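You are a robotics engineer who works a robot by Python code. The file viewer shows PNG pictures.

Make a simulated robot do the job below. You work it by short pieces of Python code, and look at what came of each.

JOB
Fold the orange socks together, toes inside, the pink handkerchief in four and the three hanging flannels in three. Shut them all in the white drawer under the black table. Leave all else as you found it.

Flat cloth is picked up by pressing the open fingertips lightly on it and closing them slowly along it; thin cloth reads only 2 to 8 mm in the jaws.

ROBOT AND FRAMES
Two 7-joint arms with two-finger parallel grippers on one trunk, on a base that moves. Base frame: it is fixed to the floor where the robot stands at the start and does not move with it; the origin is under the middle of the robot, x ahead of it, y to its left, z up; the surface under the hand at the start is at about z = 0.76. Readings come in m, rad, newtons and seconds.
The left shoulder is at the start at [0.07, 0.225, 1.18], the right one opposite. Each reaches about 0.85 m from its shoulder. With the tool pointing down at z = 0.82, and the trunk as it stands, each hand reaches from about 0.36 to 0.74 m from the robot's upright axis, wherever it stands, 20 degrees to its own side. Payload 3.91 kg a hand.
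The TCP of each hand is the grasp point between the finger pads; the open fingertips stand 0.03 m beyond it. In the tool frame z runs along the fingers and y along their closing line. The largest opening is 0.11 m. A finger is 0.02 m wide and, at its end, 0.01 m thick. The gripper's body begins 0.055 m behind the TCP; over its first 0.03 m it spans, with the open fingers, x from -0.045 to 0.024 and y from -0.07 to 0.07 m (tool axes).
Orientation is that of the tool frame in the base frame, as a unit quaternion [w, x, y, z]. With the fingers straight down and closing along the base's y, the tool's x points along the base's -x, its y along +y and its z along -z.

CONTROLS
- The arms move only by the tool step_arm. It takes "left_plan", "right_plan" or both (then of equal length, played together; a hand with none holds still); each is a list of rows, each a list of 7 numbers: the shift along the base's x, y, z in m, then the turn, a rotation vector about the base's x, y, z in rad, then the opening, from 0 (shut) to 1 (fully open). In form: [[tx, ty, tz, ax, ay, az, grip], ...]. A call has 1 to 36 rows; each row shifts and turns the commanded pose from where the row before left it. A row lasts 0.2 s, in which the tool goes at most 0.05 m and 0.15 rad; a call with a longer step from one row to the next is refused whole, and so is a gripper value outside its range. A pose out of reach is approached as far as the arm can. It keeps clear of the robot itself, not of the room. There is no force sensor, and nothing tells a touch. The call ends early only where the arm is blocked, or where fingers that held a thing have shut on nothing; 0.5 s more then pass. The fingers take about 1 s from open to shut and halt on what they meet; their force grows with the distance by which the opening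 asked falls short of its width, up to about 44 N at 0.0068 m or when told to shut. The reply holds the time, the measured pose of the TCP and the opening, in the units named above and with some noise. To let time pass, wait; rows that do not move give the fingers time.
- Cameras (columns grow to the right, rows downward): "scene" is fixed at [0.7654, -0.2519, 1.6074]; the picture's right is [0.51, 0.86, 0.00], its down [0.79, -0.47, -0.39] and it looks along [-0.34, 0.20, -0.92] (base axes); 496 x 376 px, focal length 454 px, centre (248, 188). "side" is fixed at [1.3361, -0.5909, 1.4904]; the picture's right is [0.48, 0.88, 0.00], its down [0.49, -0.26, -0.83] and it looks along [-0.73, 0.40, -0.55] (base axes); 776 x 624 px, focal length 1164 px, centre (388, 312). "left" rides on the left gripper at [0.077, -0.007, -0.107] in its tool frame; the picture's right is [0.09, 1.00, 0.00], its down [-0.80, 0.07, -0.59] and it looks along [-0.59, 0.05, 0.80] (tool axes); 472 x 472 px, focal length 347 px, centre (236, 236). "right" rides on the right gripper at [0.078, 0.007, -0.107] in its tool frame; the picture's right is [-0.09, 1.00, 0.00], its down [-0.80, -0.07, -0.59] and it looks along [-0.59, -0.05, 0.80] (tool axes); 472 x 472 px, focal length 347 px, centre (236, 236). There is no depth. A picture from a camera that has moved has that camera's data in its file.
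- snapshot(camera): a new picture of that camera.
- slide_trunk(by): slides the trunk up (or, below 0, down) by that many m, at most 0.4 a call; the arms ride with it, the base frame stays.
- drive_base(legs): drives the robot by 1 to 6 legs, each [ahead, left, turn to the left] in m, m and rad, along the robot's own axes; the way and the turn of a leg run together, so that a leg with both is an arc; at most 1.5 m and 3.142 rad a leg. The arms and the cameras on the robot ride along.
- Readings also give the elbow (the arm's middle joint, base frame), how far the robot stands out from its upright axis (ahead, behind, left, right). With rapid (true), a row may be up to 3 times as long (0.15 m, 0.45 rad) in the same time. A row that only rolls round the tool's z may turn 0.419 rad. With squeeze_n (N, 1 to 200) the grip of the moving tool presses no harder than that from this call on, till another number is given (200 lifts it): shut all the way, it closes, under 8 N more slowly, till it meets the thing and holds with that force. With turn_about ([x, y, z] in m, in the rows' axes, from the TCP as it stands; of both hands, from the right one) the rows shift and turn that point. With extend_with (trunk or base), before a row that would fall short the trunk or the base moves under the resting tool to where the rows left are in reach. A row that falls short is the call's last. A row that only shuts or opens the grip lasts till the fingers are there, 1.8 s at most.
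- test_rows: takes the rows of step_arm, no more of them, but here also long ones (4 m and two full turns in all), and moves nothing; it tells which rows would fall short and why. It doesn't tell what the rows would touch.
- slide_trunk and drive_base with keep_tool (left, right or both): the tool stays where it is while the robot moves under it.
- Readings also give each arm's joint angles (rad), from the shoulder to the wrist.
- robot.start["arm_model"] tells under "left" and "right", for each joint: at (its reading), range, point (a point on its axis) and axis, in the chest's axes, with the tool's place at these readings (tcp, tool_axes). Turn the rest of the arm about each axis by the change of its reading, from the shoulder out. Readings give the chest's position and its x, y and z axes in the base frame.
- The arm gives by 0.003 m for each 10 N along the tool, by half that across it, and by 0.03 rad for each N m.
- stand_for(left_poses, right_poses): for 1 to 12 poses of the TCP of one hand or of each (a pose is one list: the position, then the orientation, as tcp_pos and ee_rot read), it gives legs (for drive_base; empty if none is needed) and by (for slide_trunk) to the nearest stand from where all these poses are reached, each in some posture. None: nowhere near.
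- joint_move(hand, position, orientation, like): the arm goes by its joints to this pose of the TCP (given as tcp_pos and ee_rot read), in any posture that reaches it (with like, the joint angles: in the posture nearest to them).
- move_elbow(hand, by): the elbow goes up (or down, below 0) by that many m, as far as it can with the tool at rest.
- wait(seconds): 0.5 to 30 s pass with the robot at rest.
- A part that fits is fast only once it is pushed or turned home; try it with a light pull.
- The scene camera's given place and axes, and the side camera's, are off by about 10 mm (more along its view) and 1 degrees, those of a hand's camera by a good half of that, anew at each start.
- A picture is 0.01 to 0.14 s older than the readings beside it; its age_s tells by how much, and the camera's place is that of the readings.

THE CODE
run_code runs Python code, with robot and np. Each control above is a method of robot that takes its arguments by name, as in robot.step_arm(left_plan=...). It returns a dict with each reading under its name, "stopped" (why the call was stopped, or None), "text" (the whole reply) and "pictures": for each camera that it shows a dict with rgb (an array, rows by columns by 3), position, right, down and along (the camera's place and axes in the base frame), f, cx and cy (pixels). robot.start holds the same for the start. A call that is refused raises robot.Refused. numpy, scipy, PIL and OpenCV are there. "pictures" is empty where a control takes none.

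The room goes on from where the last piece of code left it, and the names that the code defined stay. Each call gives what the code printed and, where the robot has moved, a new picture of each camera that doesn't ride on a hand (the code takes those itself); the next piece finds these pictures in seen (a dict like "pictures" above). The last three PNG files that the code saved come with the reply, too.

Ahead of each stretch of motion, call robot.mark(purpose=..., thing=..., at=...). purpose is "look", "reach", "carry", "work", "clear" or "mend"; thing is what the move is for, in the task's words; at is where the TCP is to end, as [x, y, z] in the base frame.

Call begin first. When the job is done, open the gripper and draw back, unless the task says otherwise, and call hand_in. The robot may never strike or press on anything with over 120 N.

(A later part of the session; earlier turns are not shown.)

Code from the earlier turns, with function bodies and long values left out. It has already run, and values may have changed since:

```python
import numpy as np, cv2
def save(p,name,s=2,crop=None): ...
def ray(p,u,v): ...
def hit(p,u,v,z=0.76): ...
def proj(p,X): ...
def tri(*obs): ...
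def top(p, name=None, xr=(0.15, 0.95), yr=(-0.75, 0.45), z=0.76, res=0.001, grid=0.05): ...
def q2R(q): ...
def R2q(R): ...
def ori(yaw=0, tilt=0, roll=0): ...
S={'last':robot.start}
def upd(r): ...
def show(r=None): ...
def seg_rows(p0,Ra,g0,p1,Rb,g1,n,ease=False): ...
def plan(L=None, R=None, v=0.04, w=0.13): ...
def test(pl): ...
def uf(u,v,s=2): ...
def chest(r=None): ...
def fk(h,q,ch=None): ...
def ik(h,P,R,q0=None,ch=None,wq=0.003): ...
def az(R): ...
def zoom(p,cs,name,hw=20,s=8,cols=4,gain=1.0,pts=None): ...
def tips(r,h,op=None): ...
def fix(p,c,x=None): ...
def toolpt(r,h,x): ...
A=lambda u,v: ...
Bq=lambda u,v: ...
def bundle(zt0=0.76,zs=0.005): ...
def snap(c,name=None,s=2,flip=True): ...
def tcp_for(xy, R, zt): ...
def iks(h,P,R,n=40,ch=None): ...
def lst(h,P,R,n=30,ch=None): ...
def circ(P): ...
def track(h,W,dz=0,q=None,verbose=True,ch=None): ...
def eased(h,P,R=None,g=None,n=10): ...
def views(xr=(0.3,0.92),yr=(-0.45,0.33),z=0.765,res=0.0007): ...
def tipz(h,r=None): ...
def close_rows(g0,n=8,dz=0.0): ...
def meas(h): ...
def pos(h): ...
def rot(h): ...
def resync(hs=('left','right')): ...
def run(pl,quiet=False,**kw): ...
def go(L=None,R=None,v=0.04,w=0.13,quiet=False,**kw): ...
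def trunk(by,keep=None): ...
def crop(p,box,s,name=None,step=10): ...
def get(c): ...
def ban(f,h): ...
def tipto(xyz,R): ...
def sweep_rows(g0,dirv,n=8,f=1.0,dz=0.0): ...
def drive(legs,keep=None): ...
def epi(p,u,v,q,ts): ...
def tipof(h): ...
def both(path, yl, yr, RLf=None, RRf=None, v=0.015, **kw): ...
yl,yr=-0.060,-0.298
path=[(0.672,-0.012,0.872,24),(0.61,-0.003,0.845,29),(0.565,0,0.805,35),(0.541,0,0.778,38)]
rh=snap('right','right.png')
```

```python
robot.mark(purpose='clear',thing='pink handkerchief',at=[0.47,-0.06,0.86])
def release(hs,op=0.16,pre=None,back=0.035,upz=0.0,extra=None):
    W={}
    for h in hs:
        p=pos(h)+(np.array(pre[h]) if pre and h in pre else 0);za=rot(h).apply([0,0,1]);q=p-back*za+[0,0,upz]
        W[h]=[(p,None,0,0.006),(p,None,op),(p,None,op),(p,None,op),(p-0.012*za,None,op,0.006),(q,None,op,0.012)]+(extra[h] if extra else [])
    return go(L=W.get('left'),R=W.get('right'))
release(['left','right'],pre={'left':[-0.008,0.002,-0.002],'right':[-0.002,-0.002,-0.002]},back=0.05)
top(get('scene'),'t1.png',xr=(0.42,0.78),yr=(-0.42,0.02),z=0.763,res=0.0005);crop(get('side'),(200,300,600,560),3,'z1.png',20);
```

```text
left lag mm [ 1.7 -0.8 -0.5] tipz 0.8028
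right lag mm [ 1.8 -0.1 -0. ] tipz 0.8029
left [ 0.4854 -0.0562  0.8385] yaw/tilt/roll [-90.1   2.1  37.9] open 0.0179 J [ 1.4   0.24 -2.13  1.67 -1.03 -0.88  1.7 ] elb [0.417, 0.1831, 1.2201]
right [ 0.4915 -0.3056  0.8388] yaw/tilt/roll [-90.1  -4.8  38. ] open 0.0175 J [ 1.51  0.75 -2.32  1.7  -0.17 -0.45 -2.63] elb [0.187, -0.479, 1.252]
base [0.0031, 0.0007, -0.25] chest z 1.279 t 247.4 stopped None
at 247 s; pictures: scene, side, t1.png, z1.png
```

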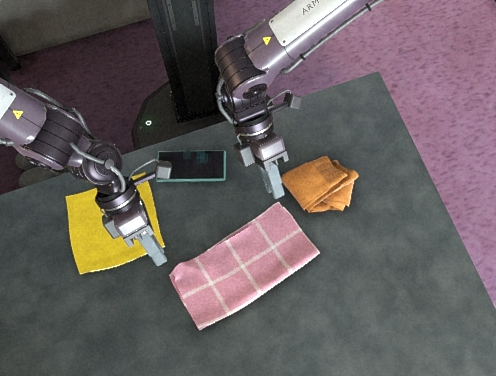

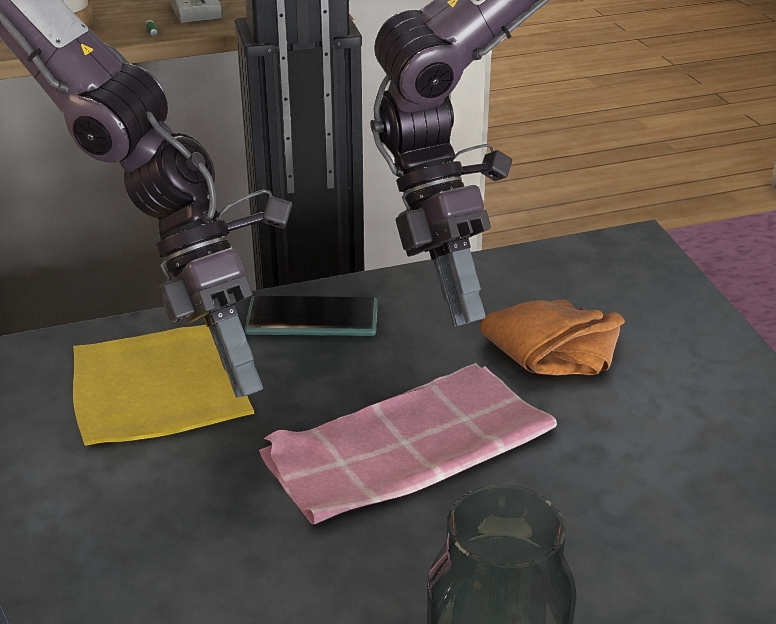

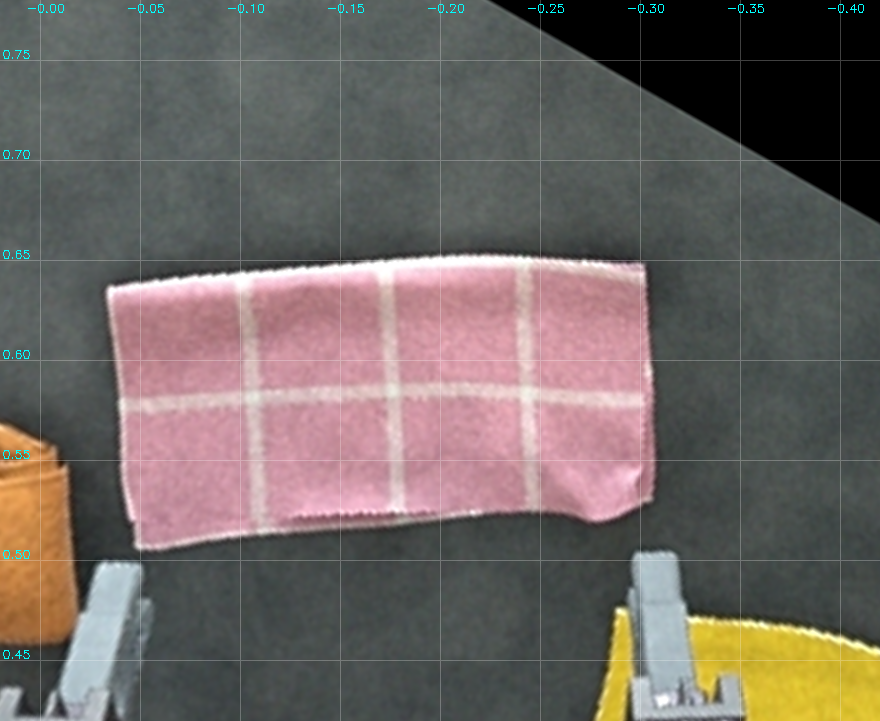

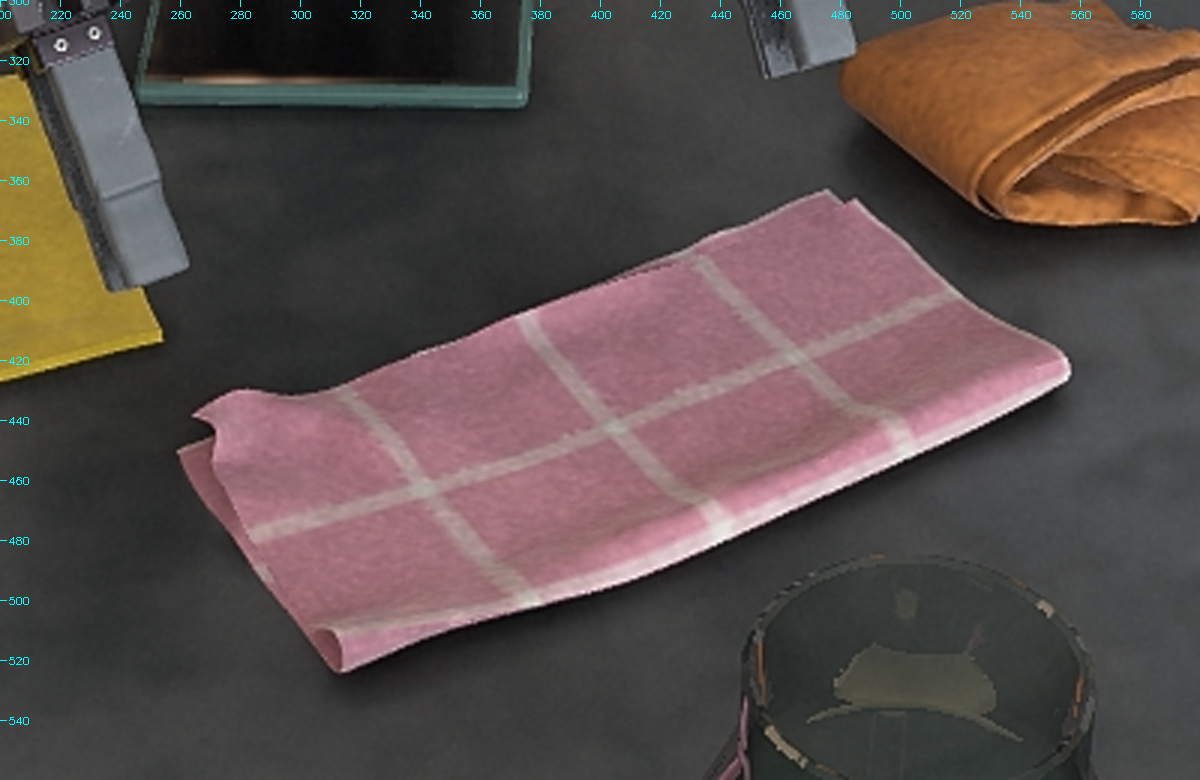

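```python
Rq=ori(186,-12,3);nq=np.array([0.1,-0.995]);e0=np.array([0.563,-0.0405])
Pq=tcp_for(e0+nq*0.008,Rq,0.7595)
robot.mark(purpose='reach',thing='pink handkerchief edge',at=[float(x) for x in Pq])
go(L=[([0.48,0.03,0.91],ori(-80,5,20),0.27),([0.50,0.2,0.93],ori(-60,10,0),0.27)],R=[([0.52,-0.24,0.87],ori(228,-8,20),0.26),(Pq+[0,-0.005,0.05],Rq,0.26)],w=0.14)
rh=snap('right','right.png');test(plan(R=[(Pq,Rq,0.26)]))
```

```text
left lag mm [ 1.3  1.  -1.5] tipz 0.8971
right lag mm [ 1.1  1.7 -1.3] tipz 0.8069
left [0.5013 0.201  0.9285] yaw/tilt/roll [-60.    9.7  -0.2] open 0.0308 J [ 1.68  1.26 -2.    1.92 -1.08 -0.05  1.41] elb [0.299, 0.445, 1.283]
right [ 0.5683 -0.0498  0.8396] yaw/tilt/roll [-174.   -11.7    3.3] open 0.0285 J [ 1.22 -0.22 -1.65  0.65 -1.13 -0.35 -1.1 ] elb [0.296, -0.218, 1.18]
base [0.0031, 0.0007, -0.25] chest z 1.2796 t 251.0 stopped None
2 rows: every row is in reach
at 251 s; pictures: scene, side, right.png
```

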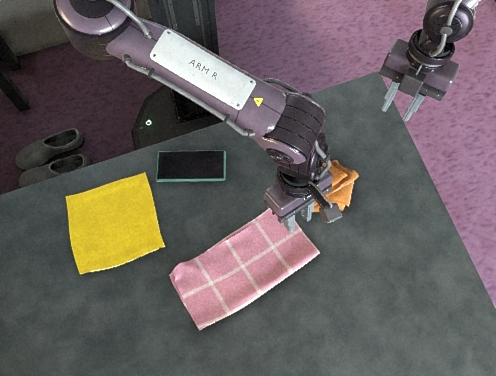

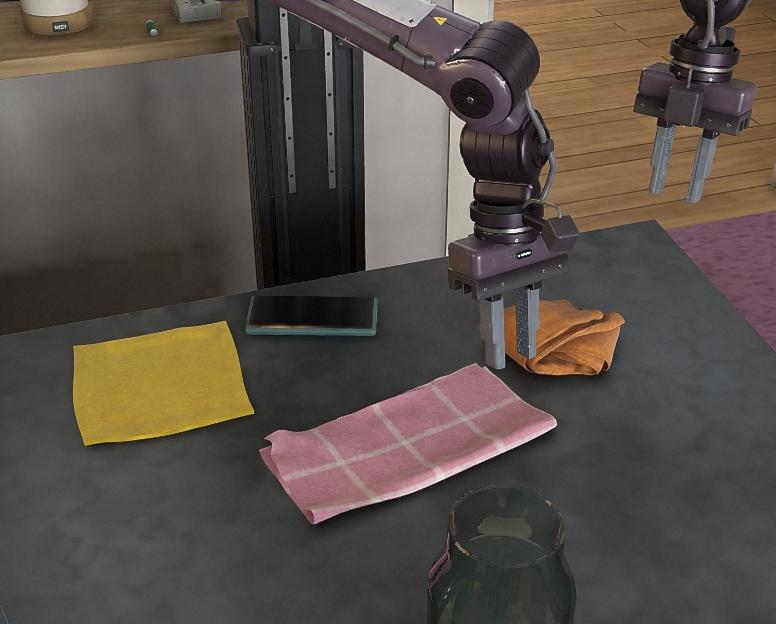

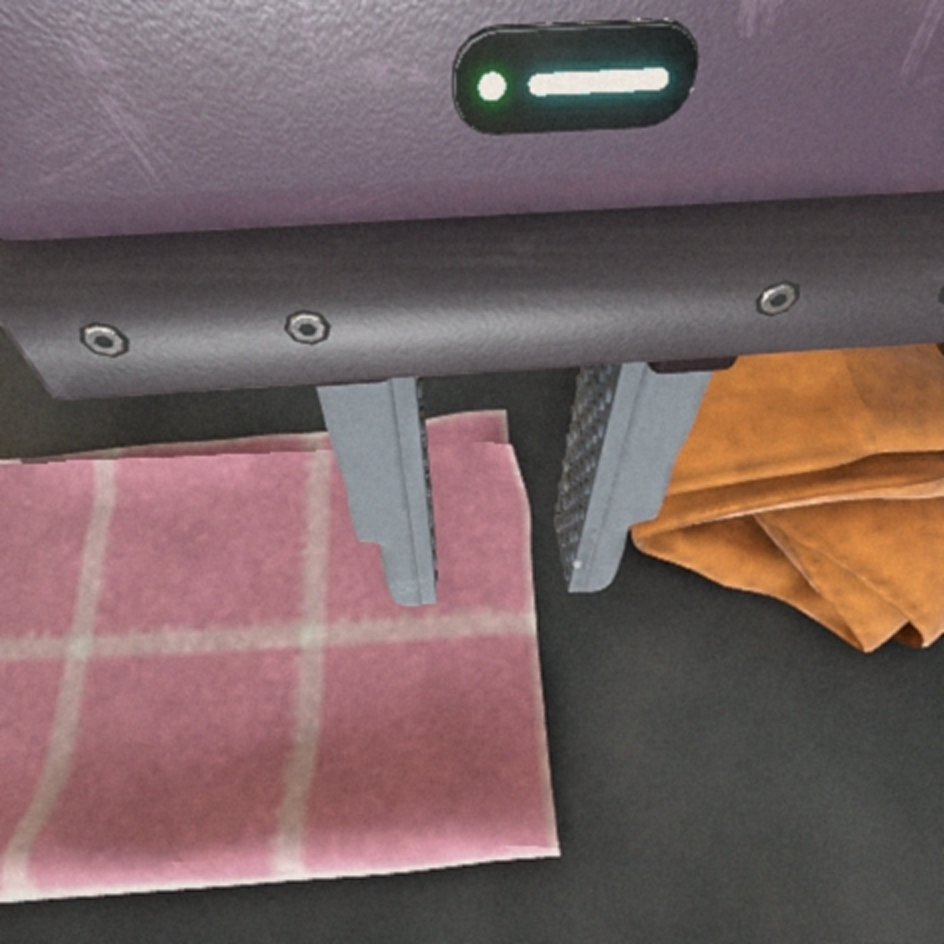

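```python
e1=hit(rh,*uf(532,590),0.763);print(e1)
Pq=tcp_for(np.array([0.563,e1[1]])+nq*0.010,Rq,0.7590)
go(R=[(Pq+[0,0,0.012],Rq,0.26,0.02),(Pq,Rq,0.26,0.004)])
run({'right_plan':sweep_rows(0.26,(nq[0],nq[1],0),7,0.7,0.0008)})
robot.mark(purpose='work',thing='pink handkerchief',at=[0.58,-0.27,0.8])
t0=tipof('right');print(t0)
go(R=[(tipto(t0+[0.001,-0.012,0.04],Rq),Rq,0,0.012)])
rh=snap('right','right.png');crop(get('side'),(200,300,600,560),3,'z1.png',20);
```

```text
[ 0.57022442 -0.04191804  0.763     ]
right lag mm [0.9 1.  2.1] tipz 0.7598
left [0.5005 0.2005 0.9293] yaw/tilt/roll [-60.    9.8  -0.2] open 0.0308 J [ 1.68  1.25 -2.    1.92 -1.08 -0.05  1.41] elb [0.299, 0.445, 1.284]
right [ 0.5683 -0.0489  0.7925] yaw/tilt/roll [-173.9  -11.8    3.3] open 0.0281 J [ 0.85 -0.22 -0.94  0.59 -0.78 -1.   -1.9 ] elb [0.25, -0.211, 1.098]
base [0.003, 0.0006, -0.25] chest z 1.2804 t 253.6 stopped None
right lag mm [0.8 4.1 1.6] tipz 0.7608
left [0.5011 0.2011 0.9288] yaw/tilt/roll [-60.    9.8  -0.2] open 0.0308 J [ 1.68  1.25 -2.    1.92 -1.08 -0.05  1.41] elb [0.299, 0.445, 1.284]
right [ 0.5692 -0.0558  0.7928] yaw/tilt/roll [-173.8  -12.1    3.1] open 0.0023 J [ 0.84 -0.2  -0.93  0.63 -0.79 -0.99 -1.89] elb [0.249, -0.219, 1.095]
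base [0.0031, 0.0007, -0.25] chest z 1.2803 t 255.8 stopped None
[ 0.57472888 -0.06080543  0.76187912]
right lag mm [ 1.2  1.5 -1. ] tipz 0.7982
left [0.5013 0.201  0.9287] yaw/tilt/roll [-60.    9.8  -0.2] open 0.0308 J [ 1.68  1.25 -2.    1.92 -1.08 -0.05  1.41] elb [0.299, 0.445, 1.284]
right [ 0.5706 -0.0704  0.8302] yaw/tilt/roll [-173.9  -11.9    3.2] open 0.0019 J [ 0.84 -0.14 -0.85  0.76 -0.96 -1.09 -1.79] elb [0.249, -0.236, 1.094]
base [0.0031, 0.0007, -0.25] chest z 1.2802 t 257.5 stopped None
at 258 s; pictures: scene, side, right.png, z1.png
```

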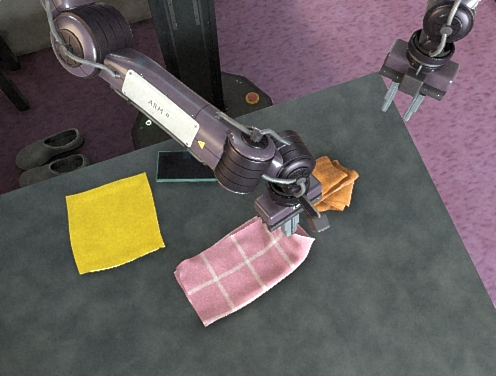

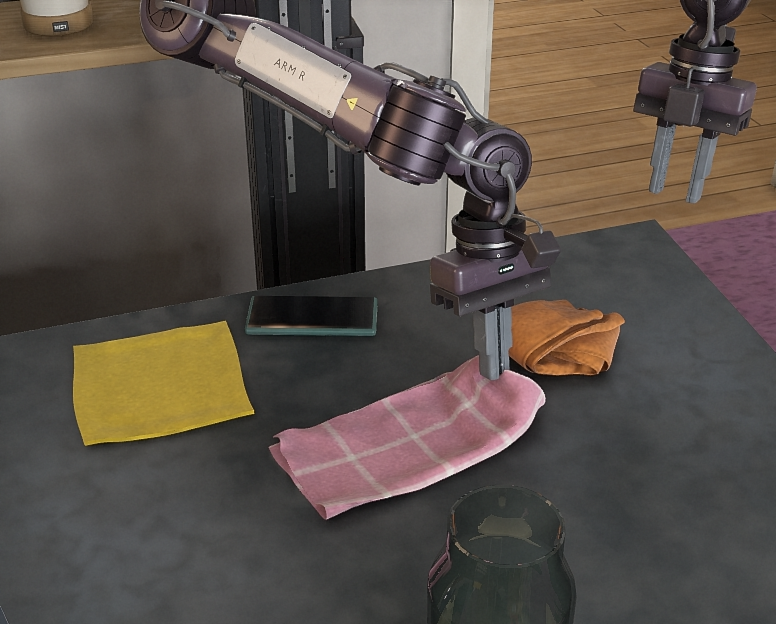

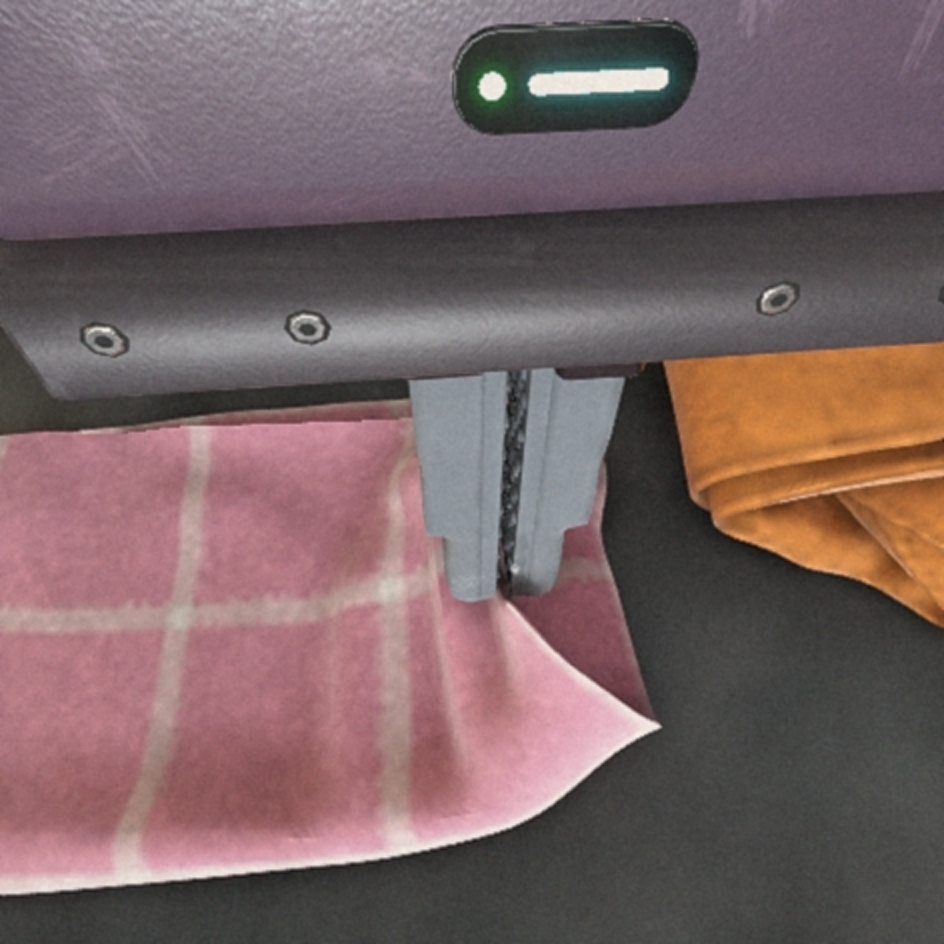

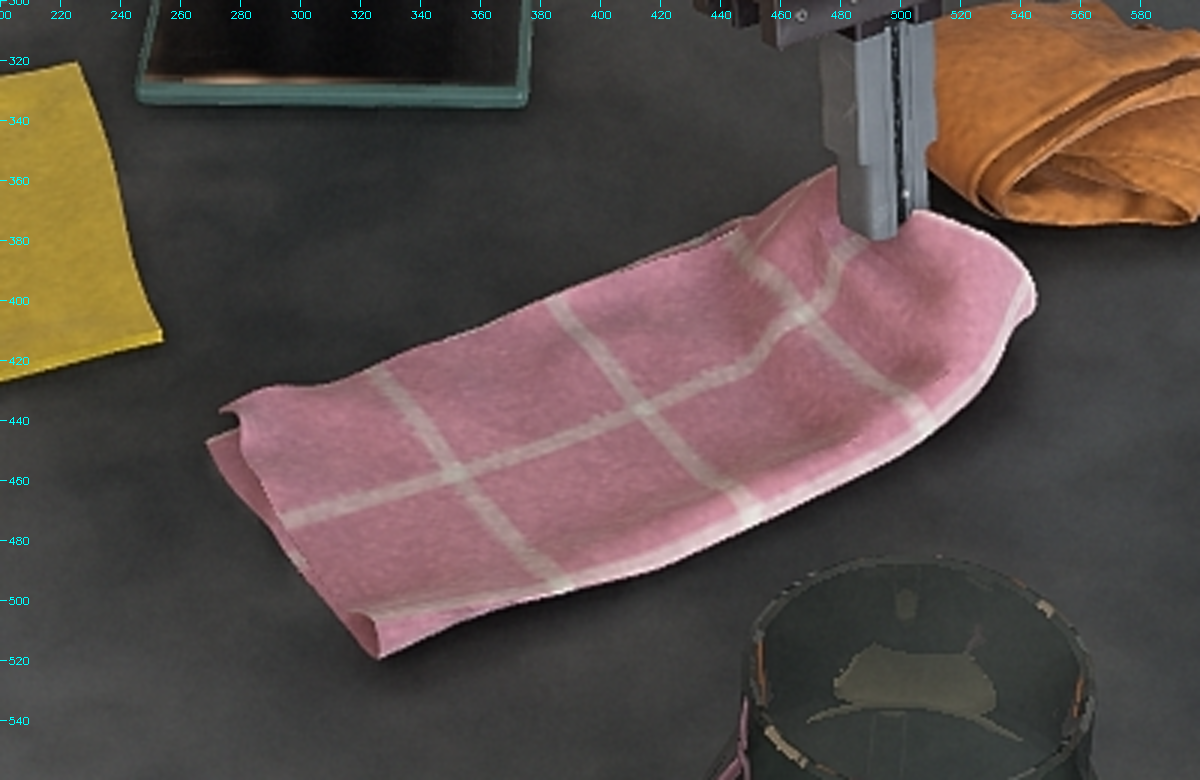

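```python
import inspect
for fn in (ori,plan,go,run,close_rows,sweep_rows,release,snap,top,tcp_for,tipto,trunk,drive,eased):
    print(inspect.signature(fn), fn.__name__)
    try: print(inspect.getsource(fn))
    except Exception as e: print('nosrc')
show()
ps=snap('scene','scene.png'); pd_=snap('side','side.png'); pr=snap('right','right.png')
```

```text
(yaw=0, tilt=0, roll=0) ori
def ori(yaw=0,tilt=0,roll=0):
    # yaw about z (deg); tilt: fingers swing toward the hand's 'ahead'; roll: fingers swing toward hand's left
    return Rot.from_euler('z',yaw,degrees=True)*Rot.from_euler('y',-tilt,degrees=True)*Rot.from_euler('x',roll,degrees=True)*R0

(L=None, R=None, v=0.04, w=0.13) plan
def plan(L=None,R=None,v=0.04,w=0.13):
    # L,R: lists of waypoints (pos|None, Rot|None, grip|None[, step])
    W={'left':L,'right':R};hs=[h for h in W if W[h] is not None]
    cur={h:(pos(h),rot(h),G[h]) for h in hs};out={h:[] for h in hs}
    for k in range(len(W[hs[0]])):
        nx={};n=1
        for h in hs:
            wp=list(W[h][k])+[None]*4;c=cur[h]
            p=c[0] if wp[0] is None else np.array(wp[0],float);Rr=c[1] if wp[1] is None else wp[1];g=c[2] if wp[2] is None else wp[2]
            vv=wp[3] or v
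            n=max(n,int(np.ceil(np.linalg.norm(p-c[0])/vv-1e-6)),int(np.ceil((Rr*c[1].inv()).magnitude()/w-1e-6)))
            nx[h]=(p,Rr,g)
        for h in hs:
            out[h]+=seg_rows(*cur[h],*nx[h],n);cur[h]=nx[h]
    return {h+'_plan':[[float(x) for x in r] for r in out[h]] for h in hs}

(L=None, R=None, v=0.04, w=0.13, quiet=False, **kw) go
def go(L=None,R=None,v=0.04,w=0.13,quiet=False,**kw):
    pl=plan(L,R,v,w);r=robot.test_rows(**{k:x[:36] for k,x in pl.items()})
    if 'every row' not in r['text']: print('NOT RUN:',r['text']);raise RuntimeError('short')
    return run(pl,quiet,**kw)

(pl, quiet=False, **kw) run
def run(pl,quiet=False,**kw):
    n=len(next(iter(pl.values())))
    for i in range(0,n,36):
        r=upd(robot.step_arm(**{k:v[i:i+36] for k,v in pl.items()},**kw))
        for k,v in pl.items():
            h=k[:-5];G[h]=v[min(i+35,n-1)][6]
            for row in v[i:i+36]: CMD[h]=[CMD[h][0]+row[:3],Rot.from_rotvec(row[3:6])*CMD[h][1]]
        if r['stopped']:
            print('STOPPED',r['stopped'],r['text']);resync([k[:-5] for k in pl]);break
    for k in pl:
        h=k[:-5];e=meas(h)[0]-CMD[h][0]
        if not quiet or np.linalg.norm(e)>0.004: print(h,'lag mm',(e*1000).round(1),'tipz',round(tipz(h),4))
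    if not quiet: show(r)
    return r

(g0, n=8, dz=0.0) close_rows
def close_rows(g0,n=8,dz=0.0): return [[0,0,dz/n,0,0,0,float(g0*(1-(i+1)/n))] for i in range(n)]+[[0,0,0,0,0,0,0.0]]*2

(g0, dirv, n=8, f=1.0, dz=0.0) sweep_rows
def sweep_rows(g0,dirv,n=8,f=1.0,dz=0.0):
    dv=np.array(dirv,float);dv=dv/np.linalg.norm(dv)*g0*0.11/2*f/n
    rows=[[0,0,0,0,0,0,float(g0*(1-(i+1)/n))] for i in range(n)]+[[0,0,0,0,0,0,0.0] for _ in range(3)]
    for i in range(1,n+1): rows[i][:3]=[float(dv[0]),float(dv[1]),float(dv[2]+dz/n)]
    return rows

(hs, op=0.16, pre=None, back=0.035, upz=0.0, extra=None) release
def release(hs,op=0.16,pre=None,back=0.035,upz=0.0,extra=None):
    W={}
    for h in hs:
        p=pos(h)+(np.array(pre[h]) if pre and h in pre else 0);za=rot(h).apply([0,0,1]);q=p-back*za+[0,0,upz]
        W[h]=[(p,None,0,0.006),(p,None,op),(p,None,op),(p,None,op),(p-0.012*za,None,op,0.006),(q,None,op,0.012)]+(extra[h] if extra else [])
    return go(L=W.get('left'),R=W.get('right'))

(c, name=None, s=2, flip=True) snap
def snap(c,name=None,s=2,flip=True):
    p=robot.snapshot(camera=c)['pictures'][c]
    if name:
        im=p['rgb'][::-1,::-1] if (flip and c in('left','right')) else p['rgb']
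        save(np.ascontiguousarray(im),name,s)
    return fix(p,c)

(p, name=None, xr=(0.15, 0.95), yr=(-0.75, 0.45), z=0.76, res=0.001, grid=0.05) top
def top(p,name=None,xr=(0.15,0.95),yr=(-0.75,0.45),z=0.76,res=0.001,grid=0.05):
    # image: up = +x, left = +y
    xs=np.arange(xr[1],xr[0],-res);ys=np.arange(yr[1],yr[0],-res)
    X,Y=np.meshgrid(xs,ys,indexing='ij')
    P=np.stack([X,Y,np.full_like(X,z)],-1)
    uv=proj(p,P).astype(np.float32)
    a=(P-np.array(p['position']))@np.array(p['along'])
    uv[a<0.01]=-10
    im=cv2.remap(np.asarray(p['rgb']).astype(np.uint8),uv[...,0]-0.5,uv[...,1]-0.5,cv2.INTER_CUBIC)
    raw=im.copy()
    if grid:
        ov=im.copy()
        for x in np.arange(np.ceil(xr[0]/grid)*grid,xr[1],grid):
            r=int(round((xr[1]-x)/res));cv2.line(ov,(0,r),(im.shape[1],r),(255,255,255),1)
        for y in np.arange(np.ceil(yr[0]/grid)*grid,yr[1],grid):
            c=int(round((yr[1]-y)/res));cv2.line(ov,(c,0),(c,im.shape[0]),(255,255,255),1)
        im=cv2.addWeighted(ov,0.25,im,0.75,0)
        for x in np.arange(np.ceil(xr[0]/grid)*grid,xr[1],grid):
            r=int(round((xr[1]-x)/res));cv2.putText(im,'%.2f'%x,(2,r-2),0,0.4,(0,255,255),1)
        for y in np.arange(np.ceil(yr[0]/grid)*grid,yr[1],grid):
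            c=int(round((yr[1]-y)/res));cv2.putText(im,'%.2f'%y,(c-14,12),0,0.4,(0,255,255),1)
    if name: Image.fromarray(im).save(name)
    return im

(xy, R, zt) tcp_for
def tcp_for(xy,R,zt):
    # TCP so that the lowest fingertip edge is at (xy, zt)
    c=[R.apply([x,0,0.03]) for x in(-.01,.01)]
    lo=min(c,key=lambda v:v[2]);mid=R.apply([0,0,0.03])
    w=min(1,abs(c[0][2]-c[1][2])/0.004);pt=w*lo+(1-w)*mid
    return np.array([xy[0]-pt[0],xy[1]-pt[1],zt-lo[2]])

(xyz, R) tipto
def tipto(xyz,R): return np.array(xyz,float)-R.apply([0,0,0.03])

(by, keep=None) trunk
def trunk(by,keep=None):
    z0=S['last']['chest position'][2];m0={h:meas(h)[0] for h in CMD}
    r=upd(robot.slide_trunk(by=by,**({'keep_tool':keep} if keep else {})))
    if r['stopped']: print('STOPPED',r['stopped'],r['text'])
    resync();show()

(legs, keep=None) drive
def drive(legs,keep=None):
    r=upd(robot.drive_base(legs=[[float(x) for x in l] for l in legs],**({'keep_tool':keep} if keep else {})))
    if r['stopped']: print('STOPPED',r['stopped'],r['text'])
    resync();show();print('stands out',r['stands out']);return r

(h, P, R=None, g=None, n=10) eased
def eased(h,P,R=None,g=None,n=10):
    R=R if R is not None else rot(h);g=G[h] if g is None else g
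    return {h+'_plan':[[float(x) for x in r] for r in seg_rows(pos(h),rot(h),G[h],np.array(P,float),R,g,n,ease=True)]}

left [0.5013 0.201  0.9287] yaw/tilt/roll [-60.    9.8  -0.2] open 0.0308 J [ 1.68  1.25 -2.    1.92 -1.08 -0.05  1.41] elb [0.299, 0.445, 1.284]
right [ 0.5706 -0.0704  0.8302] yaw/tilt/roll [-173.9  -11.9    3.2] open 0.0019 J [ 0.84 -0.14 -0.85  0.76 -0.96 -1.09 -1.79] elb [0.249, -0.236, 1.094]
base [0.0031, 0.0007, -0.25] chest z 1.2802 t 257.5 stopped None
at 258 s; pictures: scene.png, side.png, right.png
```

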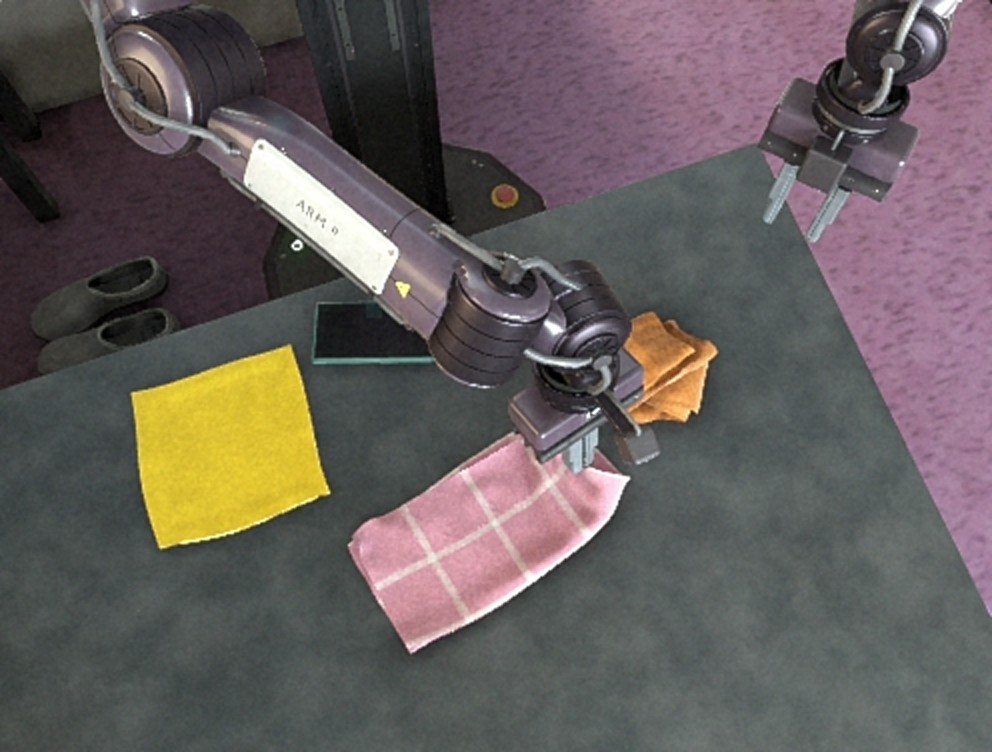

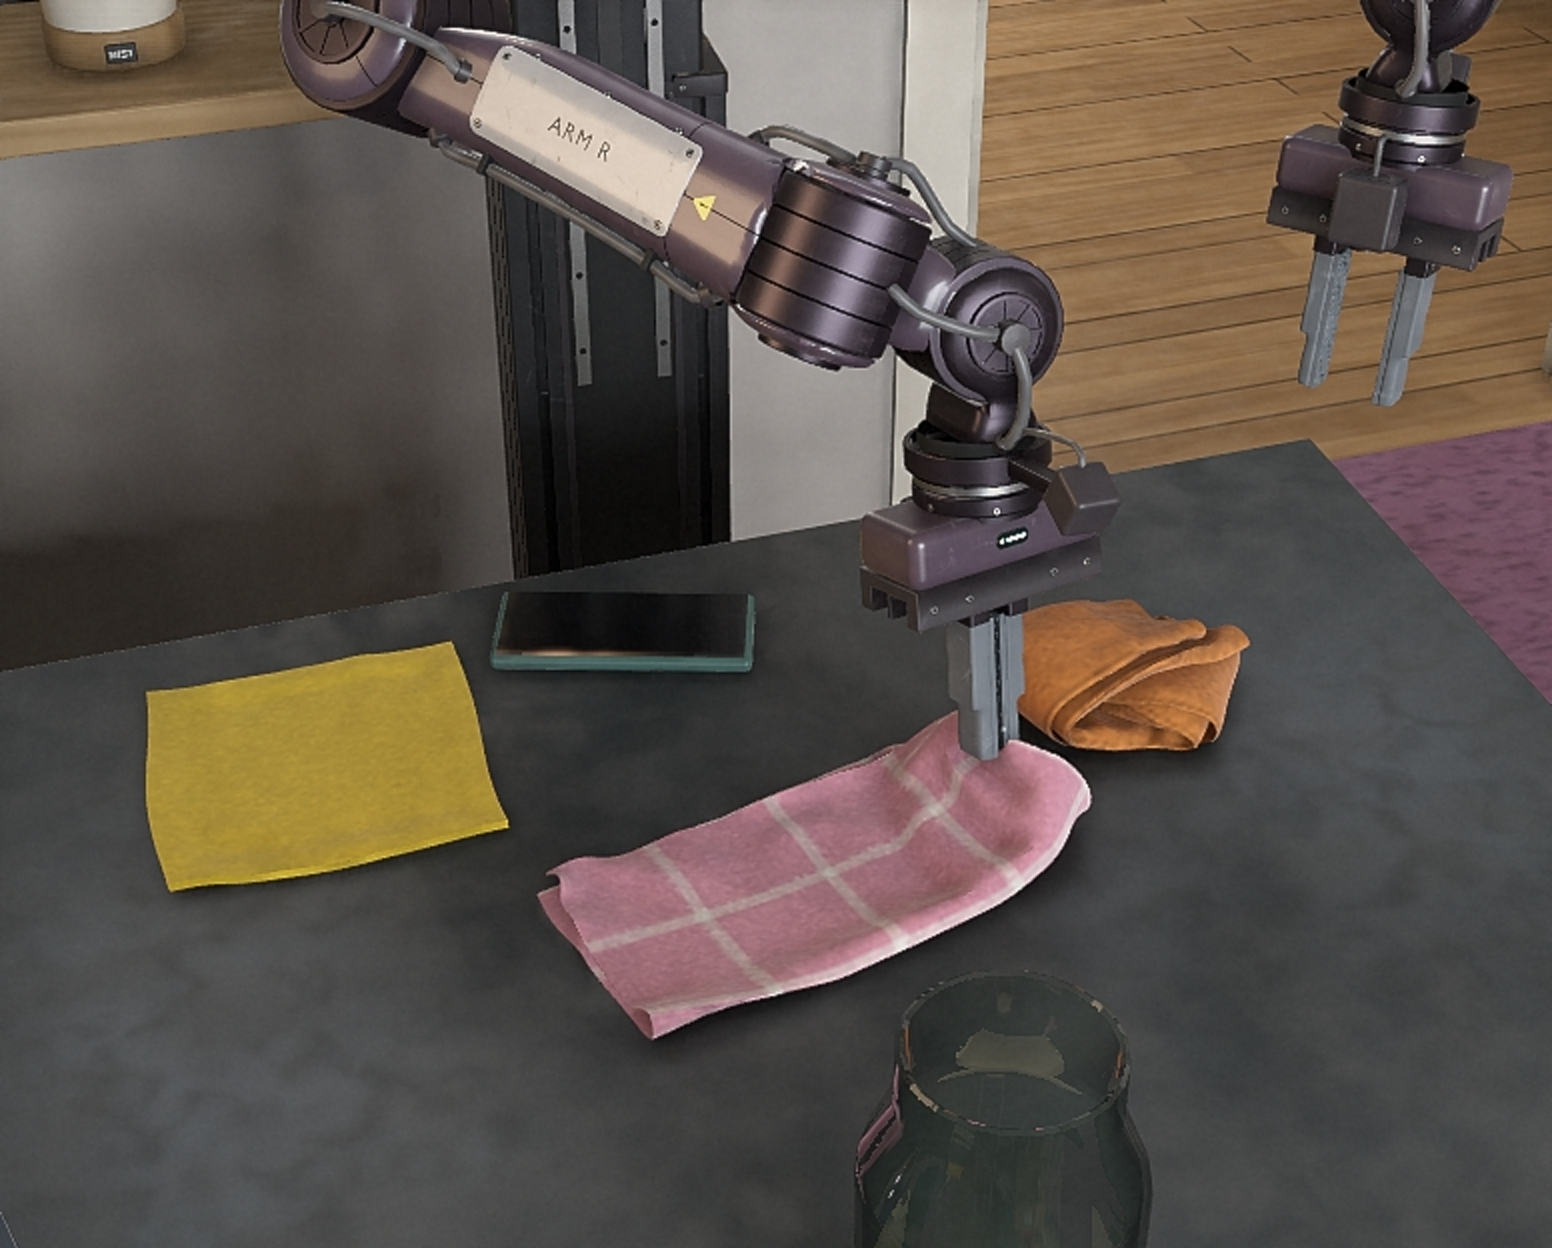

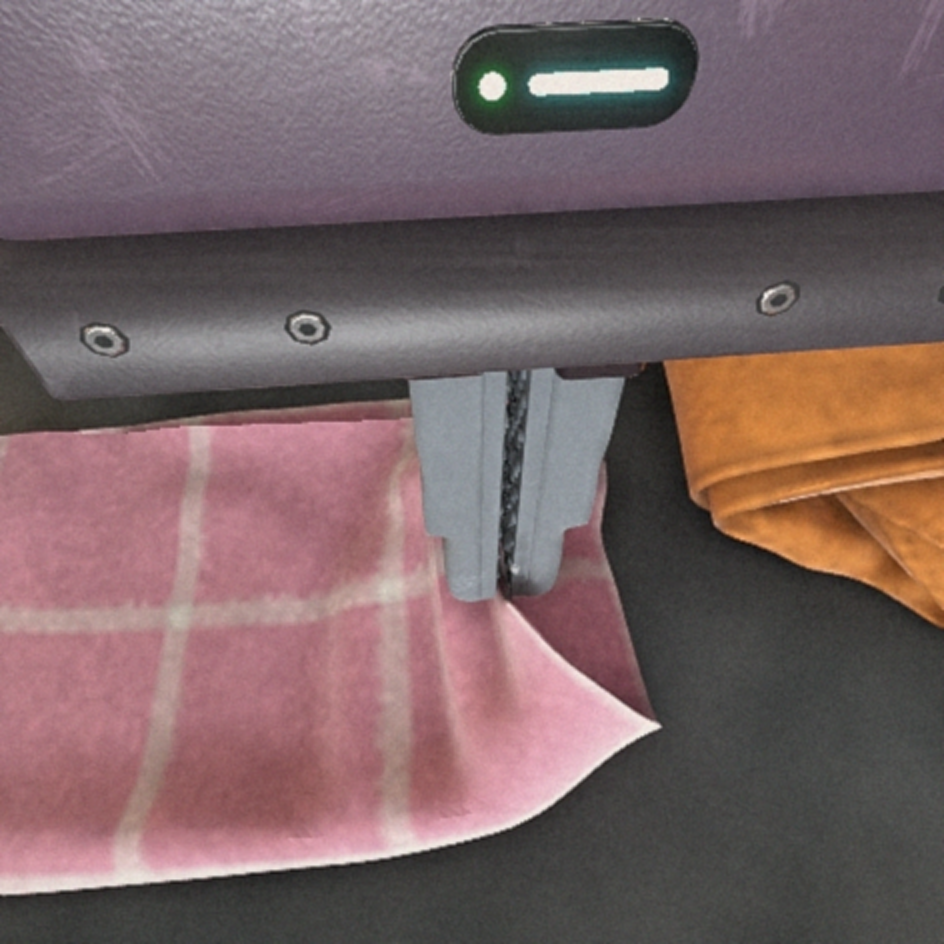

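```python
pl_=snap('left','left.png')
top(pr,'t1.png',xr=(0.45,0.72),yr=(-0.2,0.07),z=0.762,res=0.0003,grid=0.02)
top(pd_,'t2.png',xr=(0.45,0.72),yr=(-0.36,0.07),z=0.763,res=0.0004,grid=0.02)
for uv in [(660,724),(640,690),(618,600),(603,540),(605,480)]:
    print(uv,hit(pr,*uf(*uv),0.762).round(4))
print(tipof('right'))
```

```text
(660, 724) [ 0.6103 -0.0306  0.762 ]
(640, 690) [ 0.6018 -0.035   0.762 ]
(618, 600) [ 0.5777 -0.0389  0.762 ]
(603, 540) [ 0.5601 -0.0419  0.762 ]
(605, 480) [ 0.5411 -0.0401  0.762 ]
[ 0.57572888 -0.07280543  0.80187912]
at 258 s; pictures: left.png, t1.png, t2.png
```

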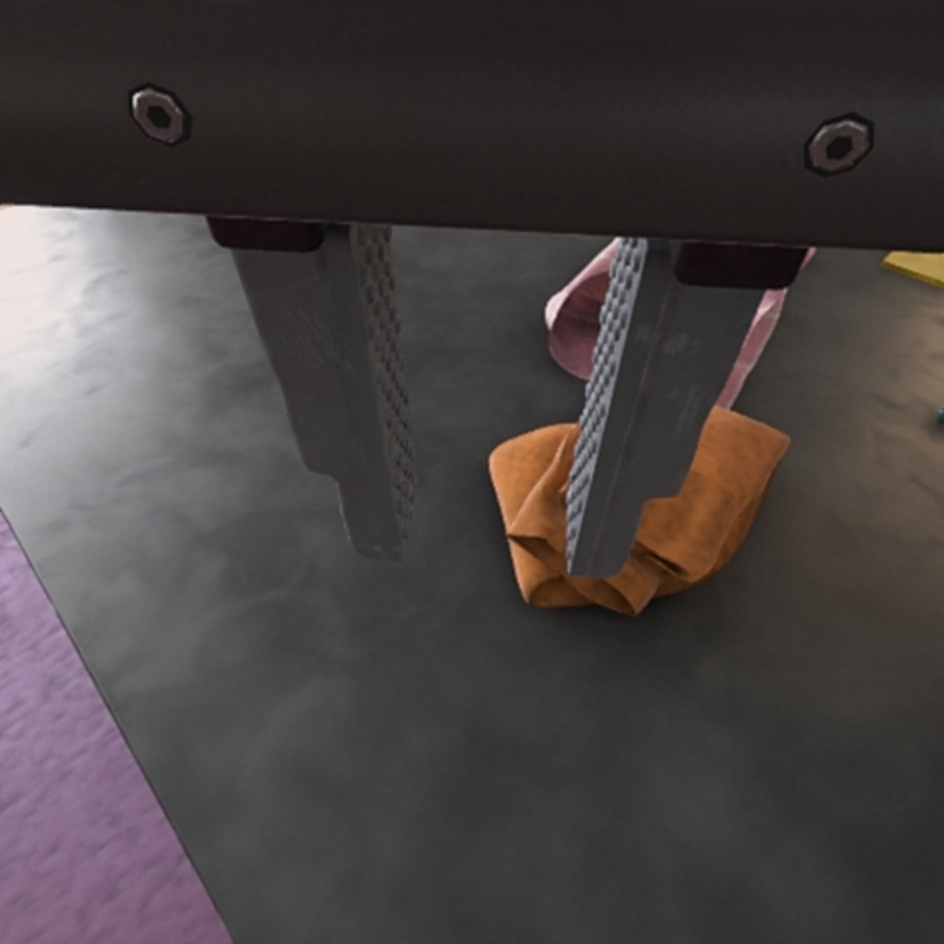

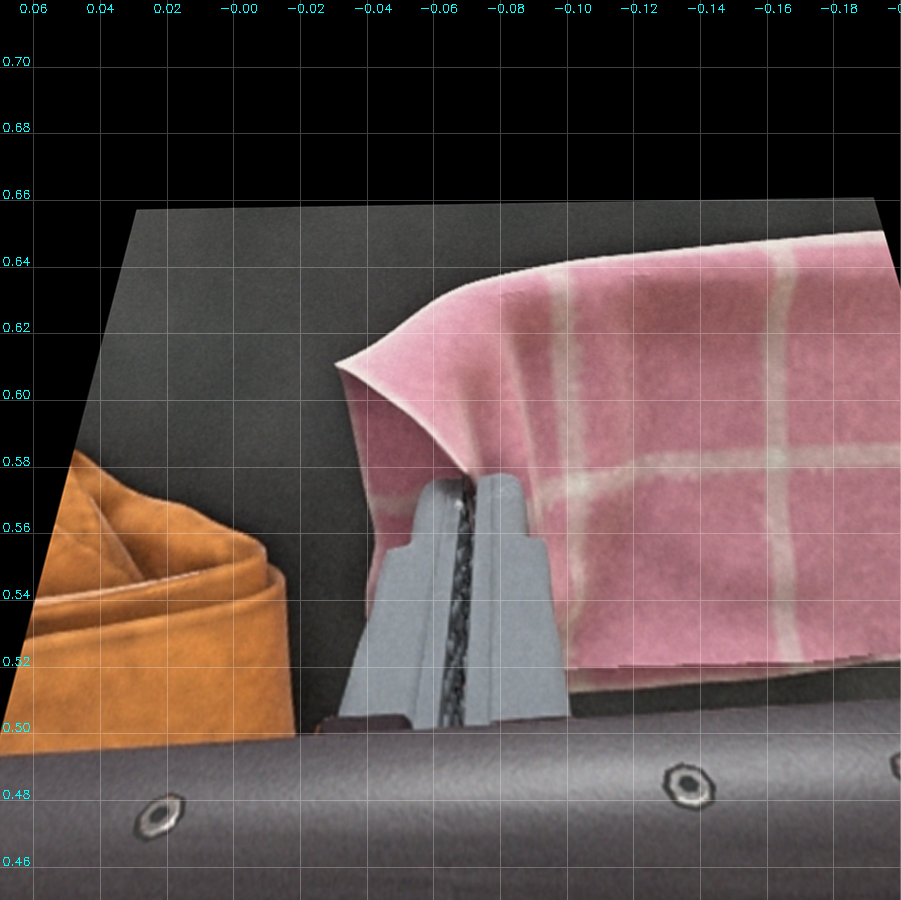

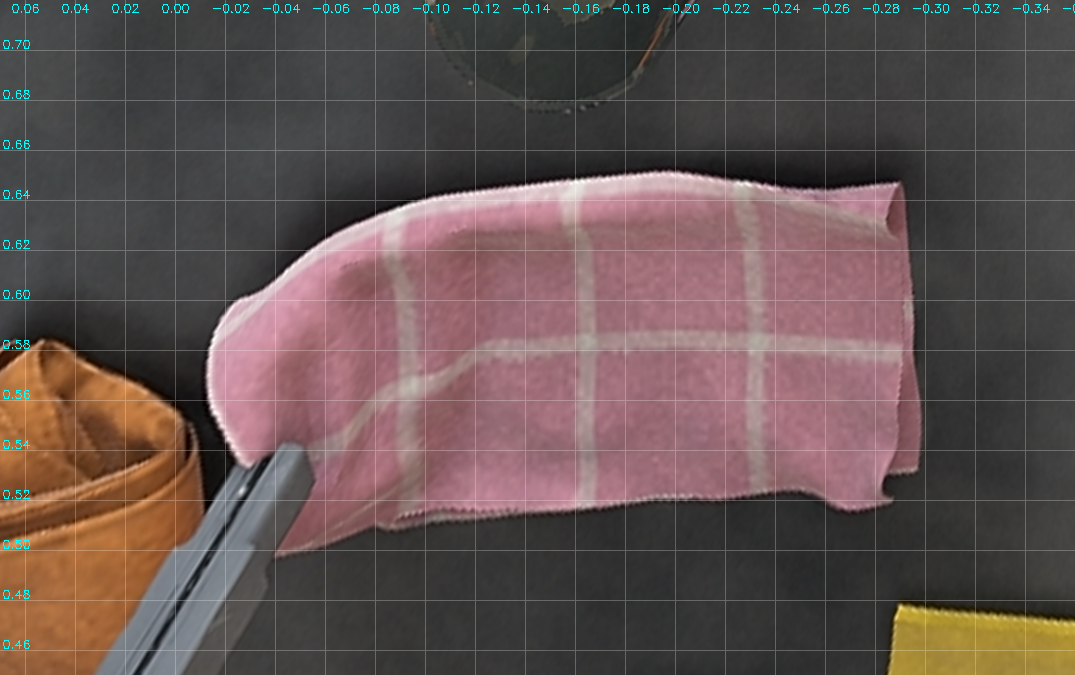

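```python
for tl in (-12,-8,-5,0):
    R1=ori(186,tl,0)
    pl=plan(R=[(tipto([0.575,-0.044,0.768],ori(186,-12,0)),ori(186,-12,0),0,0.02),(tcp_for([0.575,-0.068],R1,0.760),R1,0.36),(tipto([0.578,-0.10,0.83],R1),R1,0),(tipto([0.582,-0.17,0.865],ori(186,tl,-15)),ori(186,tl,-15),0),(tipto([0.585,-0.27,0.78],ori(186,tl,-33)),ori(186,tl,-33),0)])
    print(tl,robot.test_rows(**pl)['text'][:400])
print(ori(186,0,-30).apply([0,0,1]), S['last']['chest position'])
```

```text
-12 every row is in reach
-8 every row is in reach
-5 right hand would fall short: row 4 (row 4: the arm would meet the robot's body; short by 0.01 m and 0.052 rad; the last pose is in reach with the trunk moved by -0.15 m; with extend_with the robot looks for a place from which the rows are in reach)
0 right hand would fall short: row 4, 5 (row 4: the arm would meet the robot's body; short by 0.004 m and 0.035 rad; the last pose is in reach with the trunk moved by -0.05 m; with extend_with the robot looks for a place from which the rows are in reach)
[-0.05226423  0.49726095 -0.8660254 ] [0.0059, 0.0013, 1.2802]
at 258 s; pictures: scene, side
```

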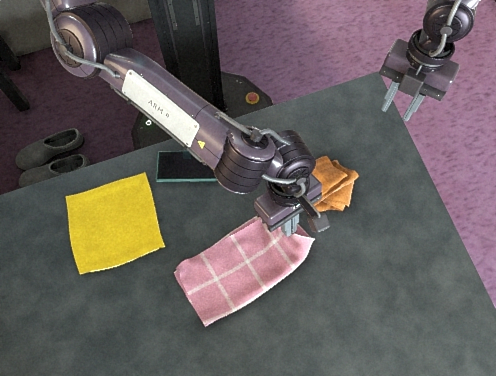

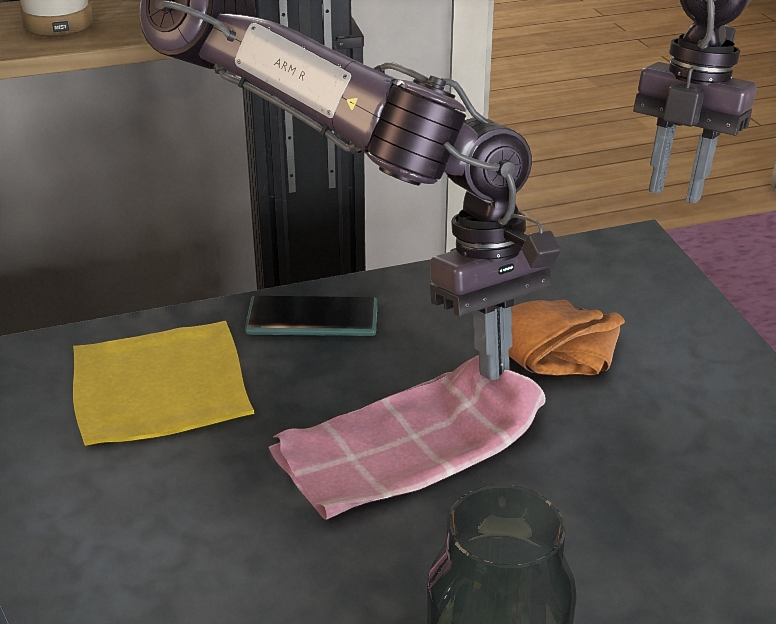

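```python
robot.mark(purpose='mend',thing='pink handkerchief',at=[0.571,-0.066,0.80])
R1=ori(186,-8,0)
p1=tipto([0.574,-0.047,0.767],R1)
go(R=[(tipto([0.575,-0.055,0.783],R1),R1,0,0.012),(p1,R1,0,0.008),(p1,R1,0.12),(p1,R1,0.12),(p1+[0,0,0.004],R1,0.14),(p1+[0,0,0.011],R1,0.16),(p1+[0.001,-0.008,0.016],R1,0.3),(p1+[0.002,-0.02,0.014],R1,0.36),(None,None,0.36)])
pr=snap('right','right.png');pd_=snap('side');top(pr,'t1.png',xr=(0.45,0.72),yr=(-0.2,0.07),z=0.762,res=0.0003,grid=0.02)
top(pd_,'t2.png',xr=(0.45,0.72),yr=(-0.36,0.07),z=0.763,res=0.0004,grid=0.02)
```

```text
right lag mm [ 1.4  0.3 -0.3] tipz 0.7792
left [0.5013 0.2012 0.9286] yaw/tilt/roll [-60.    9.8  -0.2] open 0.0308 J [ 1.68  1.26 -2.    1.92 -1.08 -0.05  1.41] elb [0.299, 0.445, 1.284]
right [ 0.5732 -0.0671  0.8104] yaw/tilt/roll [-174.    -7.6    0.3] open 0.0399 J [ 0.9  -0.22 -0.81  0.53 -0.92 -1.   -1.89] elb [0.261, -0.216, 1.112]
base [0.0031, 0.0007, -0.25] chest z 1.2802 t 260.7 stopped None
at 261 s; pictures: scene, side, right.png, t1.png, t2.png
```

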